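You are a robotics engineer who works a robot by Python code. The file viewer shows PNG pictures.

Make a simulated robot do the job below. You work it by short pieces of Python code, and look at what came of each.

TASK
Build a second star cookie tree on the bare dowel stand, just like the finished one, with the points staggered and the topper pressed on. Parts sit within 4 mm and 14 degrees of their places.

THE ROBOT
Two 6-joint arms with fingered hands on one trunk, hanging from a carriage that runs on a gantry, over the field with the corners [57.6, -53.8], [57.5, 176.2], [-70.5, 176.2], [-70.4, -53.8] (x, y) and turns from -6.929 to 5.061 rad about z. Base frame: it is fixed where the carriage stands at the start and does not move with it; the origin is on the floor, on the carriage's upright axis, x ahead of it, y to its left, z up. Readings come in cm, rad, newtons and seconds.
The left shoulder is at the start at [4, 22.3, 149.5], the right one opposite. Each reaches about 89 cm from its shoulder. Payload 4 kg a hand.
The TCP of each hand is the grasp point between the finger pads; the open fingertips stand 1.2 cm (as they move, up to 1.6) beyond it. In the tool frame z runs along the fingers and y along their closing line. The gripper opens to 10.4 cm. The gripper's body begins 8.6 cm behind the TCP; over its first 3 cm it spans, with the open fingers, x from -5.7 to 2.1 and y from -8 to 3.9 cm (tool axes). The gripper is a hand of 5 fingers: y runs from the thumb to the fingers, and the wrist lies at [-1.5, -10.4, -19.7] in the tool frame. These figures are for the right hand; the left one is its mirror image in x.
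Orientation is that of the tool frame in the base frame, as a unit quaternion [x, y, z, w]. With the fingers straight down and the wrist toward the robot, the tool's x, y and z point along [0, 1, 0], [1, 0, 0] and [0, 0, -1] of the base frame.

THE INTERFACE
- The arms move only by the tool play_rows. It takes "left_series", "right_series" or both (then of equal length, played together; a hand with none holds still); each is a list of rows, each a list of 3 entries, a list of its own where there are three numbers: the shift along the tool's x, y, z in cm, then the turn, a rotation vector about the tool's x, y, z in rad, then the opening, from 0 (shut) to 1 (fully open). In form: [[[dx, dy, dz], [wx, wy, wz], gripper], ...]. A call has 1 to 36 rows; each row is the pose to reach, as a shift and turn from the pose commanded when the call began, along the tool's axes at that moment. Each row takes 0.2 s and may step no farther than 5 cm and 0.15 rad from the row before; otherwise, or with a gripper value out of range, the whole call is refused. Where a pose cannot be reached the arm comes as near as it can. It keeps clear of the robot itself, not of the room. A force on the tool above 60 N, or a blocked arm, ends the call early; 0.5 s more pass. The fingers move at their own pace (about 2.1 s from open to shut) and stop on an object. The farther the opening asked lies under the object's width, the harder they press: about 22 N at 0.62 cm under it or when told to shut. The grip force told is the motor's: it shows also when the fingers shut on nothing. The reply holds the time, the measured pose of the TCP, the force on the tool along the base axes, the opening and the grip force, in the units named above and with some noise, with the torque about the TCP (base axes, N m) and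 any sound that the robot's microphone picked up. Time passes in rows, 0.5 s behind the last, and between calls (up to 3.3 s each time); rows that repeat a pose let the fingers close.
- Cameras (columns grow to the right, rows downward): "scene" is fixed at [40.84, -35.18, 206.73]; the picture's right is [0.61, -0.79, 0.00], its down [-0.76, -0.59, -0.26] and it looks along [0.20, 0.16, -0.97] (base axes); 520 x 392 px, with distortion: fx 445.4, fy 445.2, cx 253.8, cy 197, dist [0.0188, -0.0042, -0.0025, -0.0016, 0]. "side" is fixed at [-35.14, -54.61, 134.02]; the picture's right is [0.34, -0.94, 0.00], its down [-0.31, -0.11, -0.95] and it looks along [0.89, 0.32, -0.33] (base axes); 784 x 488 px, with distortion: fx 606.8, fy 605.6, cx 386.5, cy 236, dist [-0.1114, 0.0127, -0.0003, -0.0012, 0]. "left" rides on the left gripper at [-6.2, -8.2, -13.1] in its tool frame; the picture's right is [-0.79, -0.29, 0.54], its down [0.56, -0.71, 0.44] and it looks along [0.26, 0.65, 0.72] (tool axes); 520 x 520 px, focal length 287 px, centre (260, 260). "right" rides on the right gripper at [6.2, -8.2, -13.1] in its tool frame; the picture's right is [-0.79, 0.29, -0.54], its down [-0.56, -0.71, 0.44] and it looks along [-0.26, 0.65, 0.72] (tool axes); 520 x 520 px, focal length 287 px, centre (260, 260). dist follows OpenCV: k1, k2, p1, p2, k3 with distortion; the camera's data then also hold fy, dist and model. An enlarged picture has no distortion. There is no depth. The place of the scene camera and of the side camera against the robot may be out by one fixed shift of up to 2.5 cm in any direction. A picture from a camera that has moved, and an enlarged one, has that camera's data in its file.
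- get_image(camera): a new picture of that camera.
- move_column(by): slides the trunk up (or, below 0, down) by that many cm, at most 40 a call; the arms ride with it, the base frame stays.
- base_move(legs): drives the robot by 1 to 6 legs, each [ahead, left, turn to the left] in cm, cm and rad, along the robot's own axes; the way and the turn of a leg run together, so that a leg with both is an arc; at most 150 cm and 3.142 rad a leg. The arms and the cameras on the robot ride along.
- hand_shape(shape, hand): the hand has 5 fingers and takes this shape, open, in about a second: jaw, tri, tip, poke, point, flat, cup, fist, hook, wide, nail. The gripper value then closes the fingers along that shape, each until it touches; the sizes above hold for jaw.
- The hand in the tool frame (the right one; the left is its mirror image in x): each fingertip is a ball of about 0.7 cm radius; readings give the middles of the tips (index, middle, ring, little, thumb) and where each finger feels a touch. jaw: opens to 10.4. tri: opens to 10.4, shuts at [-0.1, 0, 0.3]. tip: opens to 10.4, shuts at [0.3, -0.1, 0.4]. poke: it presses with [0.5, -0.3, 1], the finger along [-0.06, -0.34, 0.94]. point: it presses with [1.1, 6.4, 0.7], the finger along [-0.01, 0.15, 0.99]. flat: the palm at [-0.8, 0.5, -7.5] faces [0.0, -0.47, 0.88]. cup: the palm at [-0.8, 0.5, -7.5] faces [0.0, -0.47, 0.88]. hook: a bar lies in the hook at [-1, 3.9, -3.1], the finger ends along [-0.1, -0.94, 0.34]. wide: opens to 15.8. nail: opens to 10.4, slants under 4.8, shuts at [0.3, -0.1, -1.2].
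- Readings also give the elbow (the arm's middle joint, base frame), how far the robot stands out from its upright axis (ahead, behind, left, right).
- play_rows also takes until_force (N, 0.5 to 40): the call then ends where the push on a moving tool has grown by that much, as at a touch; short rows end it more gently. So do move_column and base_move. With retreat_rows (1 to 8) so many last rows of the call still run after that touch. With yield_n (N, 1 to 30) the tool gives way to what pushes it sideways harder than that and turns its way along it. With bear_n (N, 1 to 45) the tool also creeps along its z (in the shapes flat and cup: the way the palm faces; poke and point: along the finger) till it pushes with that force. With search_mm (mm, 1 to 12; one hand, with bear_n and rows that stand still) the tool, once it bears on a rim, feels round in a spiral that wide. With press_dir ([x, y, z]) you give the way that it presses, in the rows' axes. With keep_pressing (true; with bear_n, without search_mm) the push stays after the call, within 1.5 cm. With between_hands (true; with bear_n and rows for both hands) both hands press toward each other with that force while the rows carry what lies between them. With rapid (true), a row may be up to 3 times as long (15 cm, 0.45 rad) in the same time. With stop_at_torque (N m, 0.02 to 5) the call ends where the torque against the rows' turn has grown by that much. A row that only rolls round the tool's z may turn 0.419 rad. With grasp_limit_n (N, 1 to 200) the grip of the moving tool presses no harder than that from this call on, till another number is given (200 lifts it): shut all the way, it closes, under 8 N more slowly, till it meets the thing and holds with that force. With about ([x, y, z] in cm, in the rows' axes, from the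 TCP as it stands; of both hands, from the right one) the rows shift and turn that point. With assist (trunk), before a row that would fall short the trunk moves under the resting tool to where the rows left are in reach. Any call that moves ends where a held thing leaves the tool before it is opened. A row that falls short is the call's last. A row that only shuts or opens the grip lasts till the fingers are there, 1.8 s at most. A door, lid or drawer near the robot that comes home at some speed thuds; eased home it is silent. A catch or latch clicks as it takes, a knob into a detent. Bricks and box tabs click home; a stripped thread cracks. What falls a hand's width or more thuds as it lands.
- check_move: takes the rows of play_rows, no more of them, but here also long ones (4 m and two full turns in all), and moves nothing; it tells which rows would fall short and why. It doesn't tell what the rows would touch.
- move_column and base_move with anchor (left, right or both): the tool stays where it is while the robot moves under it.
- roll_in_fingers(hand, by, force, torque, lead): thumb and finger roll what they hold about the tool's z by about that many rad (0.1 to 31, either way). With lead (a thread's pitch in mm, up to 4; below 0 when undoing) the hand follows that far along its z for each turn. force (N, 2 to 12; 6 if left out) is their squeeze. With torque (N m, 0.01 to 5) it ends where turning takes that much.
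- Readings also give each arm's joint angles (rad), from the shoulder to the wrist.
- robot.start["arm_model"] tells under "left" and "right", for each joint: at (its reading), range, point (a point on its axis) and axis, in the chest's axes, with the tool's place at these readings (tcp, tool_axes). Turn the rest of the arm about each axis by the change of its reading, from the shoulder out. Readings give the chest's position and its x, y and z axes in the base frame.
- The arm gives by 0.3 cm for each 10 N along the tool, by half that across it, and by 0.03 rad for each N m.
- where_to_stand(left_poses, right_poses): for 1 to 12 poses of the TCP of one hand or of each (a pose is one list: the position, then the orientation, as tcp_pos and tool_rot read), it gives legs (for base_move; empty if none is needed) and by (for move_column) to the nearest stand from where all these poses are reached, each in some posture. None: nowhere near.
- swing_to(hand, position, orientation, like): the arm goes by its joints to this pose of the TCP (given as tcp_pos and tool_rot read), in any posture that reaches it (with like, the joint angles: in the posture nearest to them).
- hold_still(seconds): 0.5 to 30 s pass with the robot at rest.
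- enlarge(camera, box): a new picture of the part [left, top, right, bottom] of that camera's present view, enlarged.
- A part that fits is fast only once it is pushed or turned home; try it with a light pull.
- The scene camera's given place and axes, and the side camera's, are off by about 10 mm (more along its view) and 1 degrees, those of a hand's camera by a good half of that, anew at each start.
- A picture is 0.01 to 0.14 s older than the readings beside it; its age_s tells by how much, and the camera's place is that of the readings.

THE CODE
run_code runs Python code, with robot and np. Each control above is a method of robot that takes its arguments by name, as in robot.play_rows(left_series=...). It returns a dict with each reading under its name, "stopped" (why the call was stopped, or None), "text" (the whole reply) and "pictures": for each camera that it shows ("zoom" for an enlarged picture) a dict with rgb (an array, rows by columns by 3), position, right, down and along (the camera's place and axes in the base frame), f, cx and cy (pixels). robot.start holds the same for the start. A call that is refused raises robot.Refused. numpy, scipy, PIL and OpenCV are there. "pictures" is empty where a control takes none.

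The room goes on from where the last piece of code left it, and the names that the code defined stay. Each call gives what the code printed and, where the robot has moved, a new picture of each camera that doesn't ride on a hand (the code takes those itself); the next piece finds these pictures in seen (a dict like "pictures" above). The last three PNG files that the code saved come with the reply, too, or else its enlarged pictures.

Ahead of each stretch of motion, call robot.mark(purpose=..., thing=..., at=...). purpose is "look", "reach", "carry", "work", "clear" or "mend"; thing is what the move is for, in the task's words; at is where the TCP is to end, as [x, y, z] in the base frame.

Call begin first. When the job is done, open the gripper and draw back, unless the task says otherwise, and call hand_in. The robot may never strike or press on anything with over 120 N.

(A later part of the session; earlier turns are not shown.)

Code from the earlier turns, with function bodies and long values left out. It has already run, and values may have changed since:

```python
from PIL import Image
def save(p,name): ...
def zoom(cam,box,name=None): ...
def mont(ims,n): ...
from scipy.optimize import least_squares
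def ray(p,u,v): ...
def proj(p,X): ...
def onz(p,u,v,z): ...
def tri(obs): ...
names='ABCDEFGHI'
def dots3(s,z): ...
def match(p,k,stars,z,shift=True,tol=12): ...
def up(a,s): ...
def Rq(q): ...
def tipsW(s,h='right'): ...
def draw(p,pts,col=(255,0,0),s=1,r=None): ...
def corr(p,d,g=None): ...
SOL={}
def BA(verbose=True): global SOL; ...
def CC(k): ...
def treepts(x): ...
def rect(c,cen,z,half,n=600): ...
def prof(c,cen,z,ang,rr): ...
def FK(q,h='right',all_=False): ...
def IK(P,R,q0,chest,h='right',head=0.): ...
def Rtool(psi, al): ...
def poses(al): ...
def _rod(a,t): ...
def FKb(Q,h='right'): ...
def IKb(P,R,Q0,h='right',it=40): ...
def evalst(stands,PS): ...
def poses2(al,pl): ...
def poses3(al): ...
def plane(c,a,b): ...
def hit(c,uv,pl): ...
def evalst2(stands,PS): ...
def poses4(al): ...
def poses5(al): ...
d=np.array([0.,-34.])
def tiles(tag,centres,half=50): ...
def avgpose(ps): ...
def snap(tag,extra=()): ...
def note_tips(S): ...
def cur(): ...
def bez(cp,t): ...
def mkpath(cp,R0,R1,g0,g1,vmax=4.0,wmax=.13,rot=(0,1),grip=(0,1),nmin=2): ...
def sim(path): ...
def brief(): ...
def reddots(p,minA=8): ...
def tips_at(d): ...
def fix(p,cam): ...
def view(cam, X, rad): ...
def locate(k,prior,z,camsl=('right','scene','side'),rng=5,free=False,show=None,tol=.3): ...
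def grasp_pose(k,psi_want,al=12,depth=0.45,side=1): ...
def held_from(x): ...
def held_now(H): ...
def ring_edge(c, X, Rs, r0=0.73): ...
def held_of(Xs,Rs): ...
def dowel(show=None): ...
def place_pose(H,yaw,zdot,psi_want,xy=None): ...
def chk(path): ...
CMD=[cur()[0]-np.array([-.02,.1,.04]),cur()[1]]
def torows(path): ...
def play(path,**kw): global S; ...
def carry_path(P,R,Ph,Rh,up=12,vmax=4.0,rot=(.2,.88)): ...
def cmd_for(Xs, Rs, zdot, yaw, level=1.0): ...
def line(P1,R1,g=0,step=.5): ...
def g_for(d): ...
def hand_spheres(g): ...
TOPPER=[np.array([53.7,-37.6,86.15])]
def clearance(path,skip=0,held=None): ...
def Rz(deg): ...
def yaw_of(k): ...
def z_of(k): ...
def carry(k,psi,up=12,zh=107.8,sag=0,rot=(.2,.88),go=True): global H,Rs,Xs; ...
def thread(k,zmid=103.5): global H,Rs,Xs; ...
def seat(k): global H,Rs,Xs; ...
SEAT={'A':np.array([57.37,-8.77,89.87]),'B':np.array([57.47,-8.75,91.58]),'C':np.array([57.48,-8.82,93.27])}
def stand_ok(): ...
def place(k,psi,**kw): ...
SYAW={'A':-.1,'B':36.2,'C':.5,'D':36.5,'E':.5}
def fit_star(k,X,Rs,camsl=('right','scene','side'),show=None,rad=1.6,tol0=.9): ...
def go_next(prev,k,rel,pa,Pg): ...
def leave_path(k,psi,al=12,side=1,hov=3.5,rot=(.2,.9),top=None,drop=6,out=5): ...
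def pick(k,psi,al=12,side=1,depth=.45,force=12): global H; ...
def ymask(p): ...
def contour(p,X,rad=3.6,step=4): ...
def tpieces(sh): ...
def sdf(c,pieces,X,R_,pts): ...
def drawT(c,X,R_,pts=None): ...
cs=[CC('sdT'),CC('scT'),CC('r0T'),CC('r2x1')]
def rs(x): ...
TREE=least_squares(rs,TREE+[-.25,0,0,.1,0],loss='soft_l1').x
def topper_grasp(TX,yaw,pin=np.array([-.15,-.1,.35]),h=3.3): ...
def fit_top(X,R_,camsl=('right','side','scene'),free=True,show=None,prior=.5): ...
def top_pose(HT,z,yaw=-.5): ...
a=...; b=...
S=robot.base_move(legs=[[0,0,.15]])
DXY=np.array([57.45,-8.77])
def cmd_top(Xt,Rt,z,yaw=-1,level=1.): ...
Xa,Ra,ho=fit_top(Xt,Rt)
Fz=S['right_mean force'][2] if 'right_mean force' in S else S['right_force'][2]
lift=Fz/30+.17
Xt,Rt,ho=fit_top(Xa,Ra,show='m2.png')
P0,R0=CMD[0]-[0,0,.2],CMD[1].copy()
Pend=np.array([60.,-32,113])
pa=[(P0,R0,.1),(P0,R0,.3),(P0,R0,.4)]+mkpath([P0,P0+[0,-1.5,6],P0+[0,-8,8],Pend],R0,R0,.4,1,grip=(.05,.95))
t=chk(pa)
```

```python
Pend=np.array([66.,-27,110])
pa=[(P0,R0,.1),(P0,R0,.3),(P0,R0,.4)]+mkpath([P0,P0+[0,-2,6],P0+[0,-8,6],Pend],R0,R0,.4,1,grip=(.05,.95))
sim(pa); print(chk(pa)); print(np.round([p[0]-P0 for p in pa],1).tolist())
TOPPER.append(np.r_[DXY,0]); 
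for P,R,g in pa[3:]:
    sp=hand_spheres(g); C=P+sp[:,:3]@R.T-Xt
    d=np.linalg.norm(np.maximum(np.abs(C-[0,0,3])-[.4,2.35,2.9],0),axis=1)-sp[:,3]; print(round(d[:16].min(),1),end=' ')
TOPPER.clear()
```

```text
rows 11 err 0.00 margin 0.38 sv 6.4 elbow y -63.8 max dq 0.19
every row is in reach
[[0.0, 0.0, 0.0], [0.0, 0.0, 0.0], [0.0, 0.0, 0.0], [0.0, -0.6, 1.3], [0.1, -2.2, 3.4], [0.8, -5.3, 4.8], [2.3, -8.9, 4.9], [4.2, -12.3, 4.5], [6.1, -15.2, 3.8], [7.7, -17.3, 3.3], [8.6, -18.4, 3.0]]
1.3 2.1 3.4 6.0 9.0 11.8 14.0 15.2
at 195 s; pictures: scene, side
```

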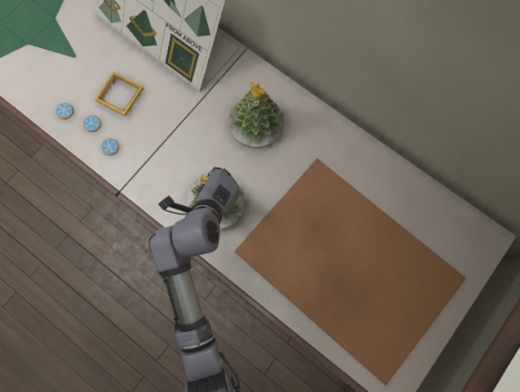

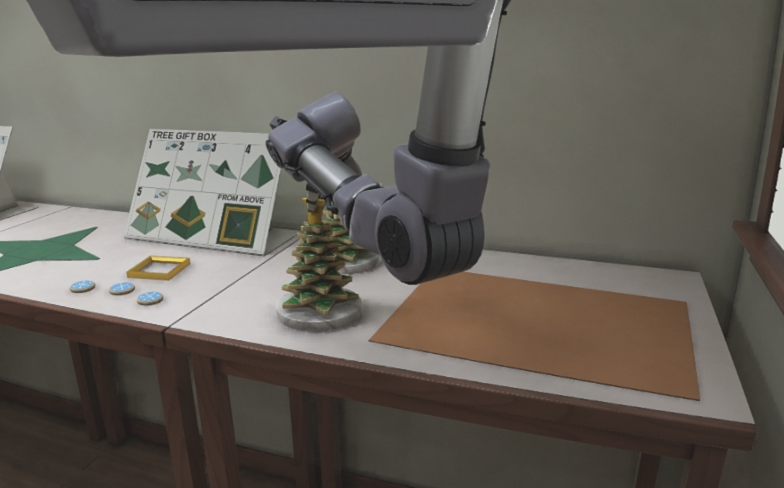

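```python
robot.mark(purpose='clear',thing='topper',at=Pend.tolist())
play([(P0,R0,.1),(P0,R0,.4)]+pa[3:])
cs=[view('scene',np.r_[DXY,97],9),view('side',np.r_[DXY,93],9),view('side',np.r_[DXY,103],9)]; ds=[reddots(c)[:,:2]+.5 for c in cs]
for i,k in enumerate(names):
    r=SOL['stars'][k][3]; x0=np.array([*SEAT[k],np.radians(SYAW[k])]); W_=dots3([x0[0],x0[1],x0[3],r],x0[2]); M=[]
    for c,d in zip(cs,ds):
        for j in range(5):
            D=np.linalg.norm(d-proj(c,W_[j]),axis=1)*((W_[j]-c['position'])@c['along'])/c['f']
            if D.min()<.2: M.append((c,j,d[D.argmin()]))
    x=least_squares(lambda x:np.concatenate([proj(c,dots3([x[0],x[1],x[3],r],x[2])[j])-uv for c,j,uv in M]),x0,loss='soft_l1').x
    print(k,'dots',len(M),'off axis mm',np.round(10*np.linalg.norm(x[:2]-DXY),1),'height vs model mm',round(10*(x[2]-TREE[3]-i*TREE[4]),1),'turn vs model deg',round((np.degrees(x[3]-TREE[2])-36*i+36)%72-36,1))
Xt,Rt,ho=fit_top(Xt,Rt,camsl=('side','scene'))
a=zoom('side',[235,150,425,340]); b=zoom('scene',[175,75,300,235])
Image.fromarray(up(a['rgb'],1.6)).save('m1.png'); Image.fromarray(up(b['rgb'],2)).save('m2.png')
cT2=fix(zoom('scene',[213,78,299,150]),'scene'); d=reddots(cT2)[:,:2]+.5
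print('model tree unchanged, px:',np.median(np.linalg.norm(d[:,None]-proj(cT2,treepts(TREE))[None],axis=2).min(1)))
```

```text
t 198.2 stopped None tcp [66.0, -26.91, 110.08] F [0.2, -0.1, 0.1] w 8.67 gf 0.0 tips [1.02, 5.11, 0.37] [0.02, -5.13, 0.26] chest z 149.59
  > right joints allow a turn about the tool's z of: [1.396, -0.698]
  miss [0.   0.09 0.08] [ 0.04  0.21 -0.02]
A dots 6 off axis mm 0.9 height vs model mm 0.2 turn vs model deg -0.1
B dots 5 off axis mm 0.3 height vs model mm 0.0 turn vs model deg 0.2
C dots 7 off axis mm 0.7 height vs model mm -0.1 turn vs model deg 0.3
D dots 5 off axis mm 0.2 height vs model mm -0.2 turn vs model deg 0.4
E dots 9 off axis mm 0.7 height vs model mm -0.3 turn vs model deg 0.3
F dots 8 off axis mm 0.3 height vs model mm -0.4 turn vs model deg 1.0
G dots 6 off axis mm 0.4 height vs model mm -0.6 turn vs model deg 0.0
H dots 7 off axis mm 0.6 height vs model mm -0.6 turn vs model deg 0.1
I dots 4 off axis mm 0.6 height vs model mm -0.8 turn vs model deg -0.4
topper mouth [ 57.46  -8.73 103.47] +- [0.02 0.01 0.01] yaw -1.9 axis deg [-0.1 -0.3] pts [118, 61] [141, 63] marks 0 hand off [0. 0. 0.]
model tree unchanged, px: 0.12200622523799604
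at 199 s; pictures: scene, side, m1.png, m2.png
```

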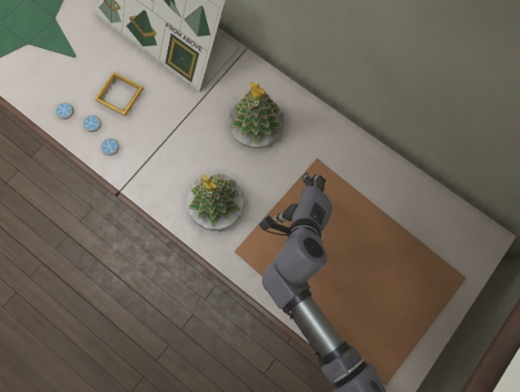

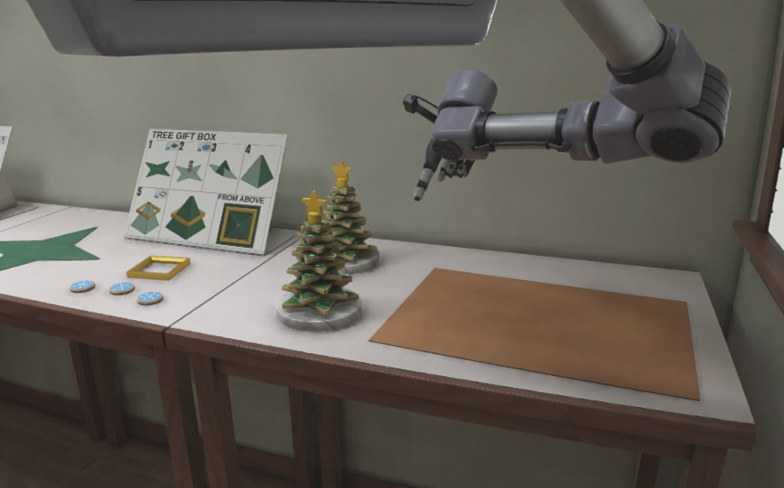

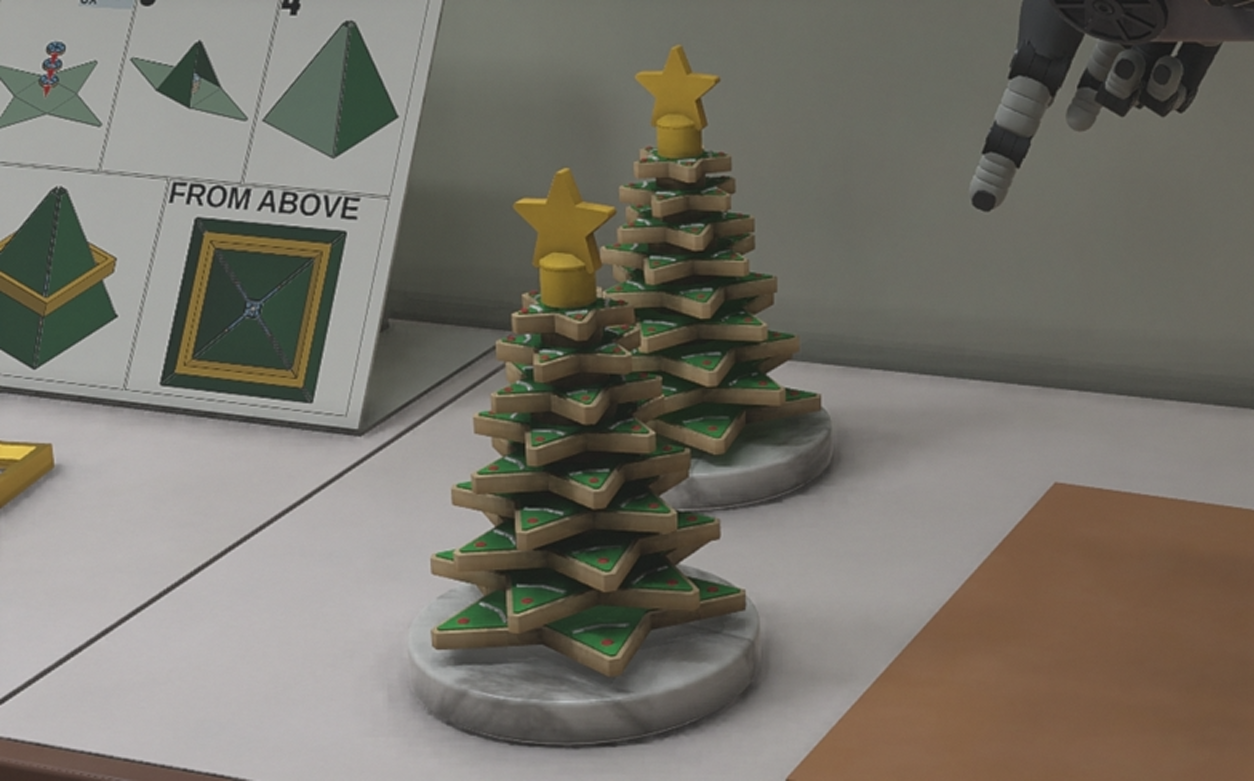

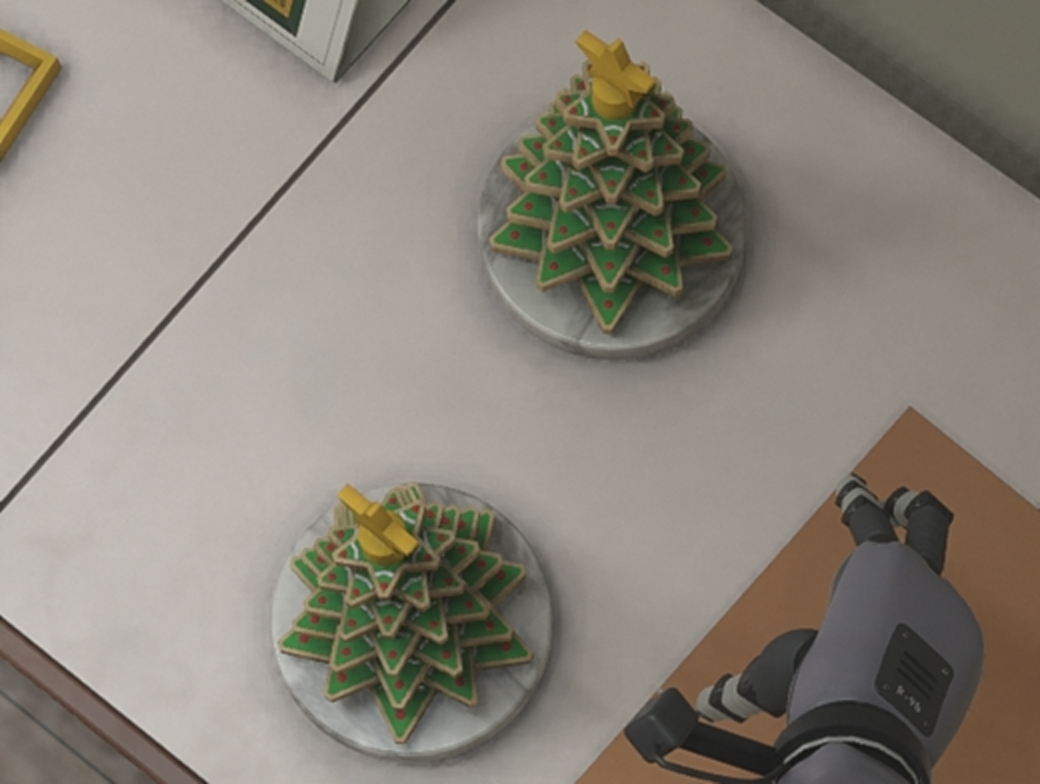

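Request:
hand_in()

```text
Handed in.
```

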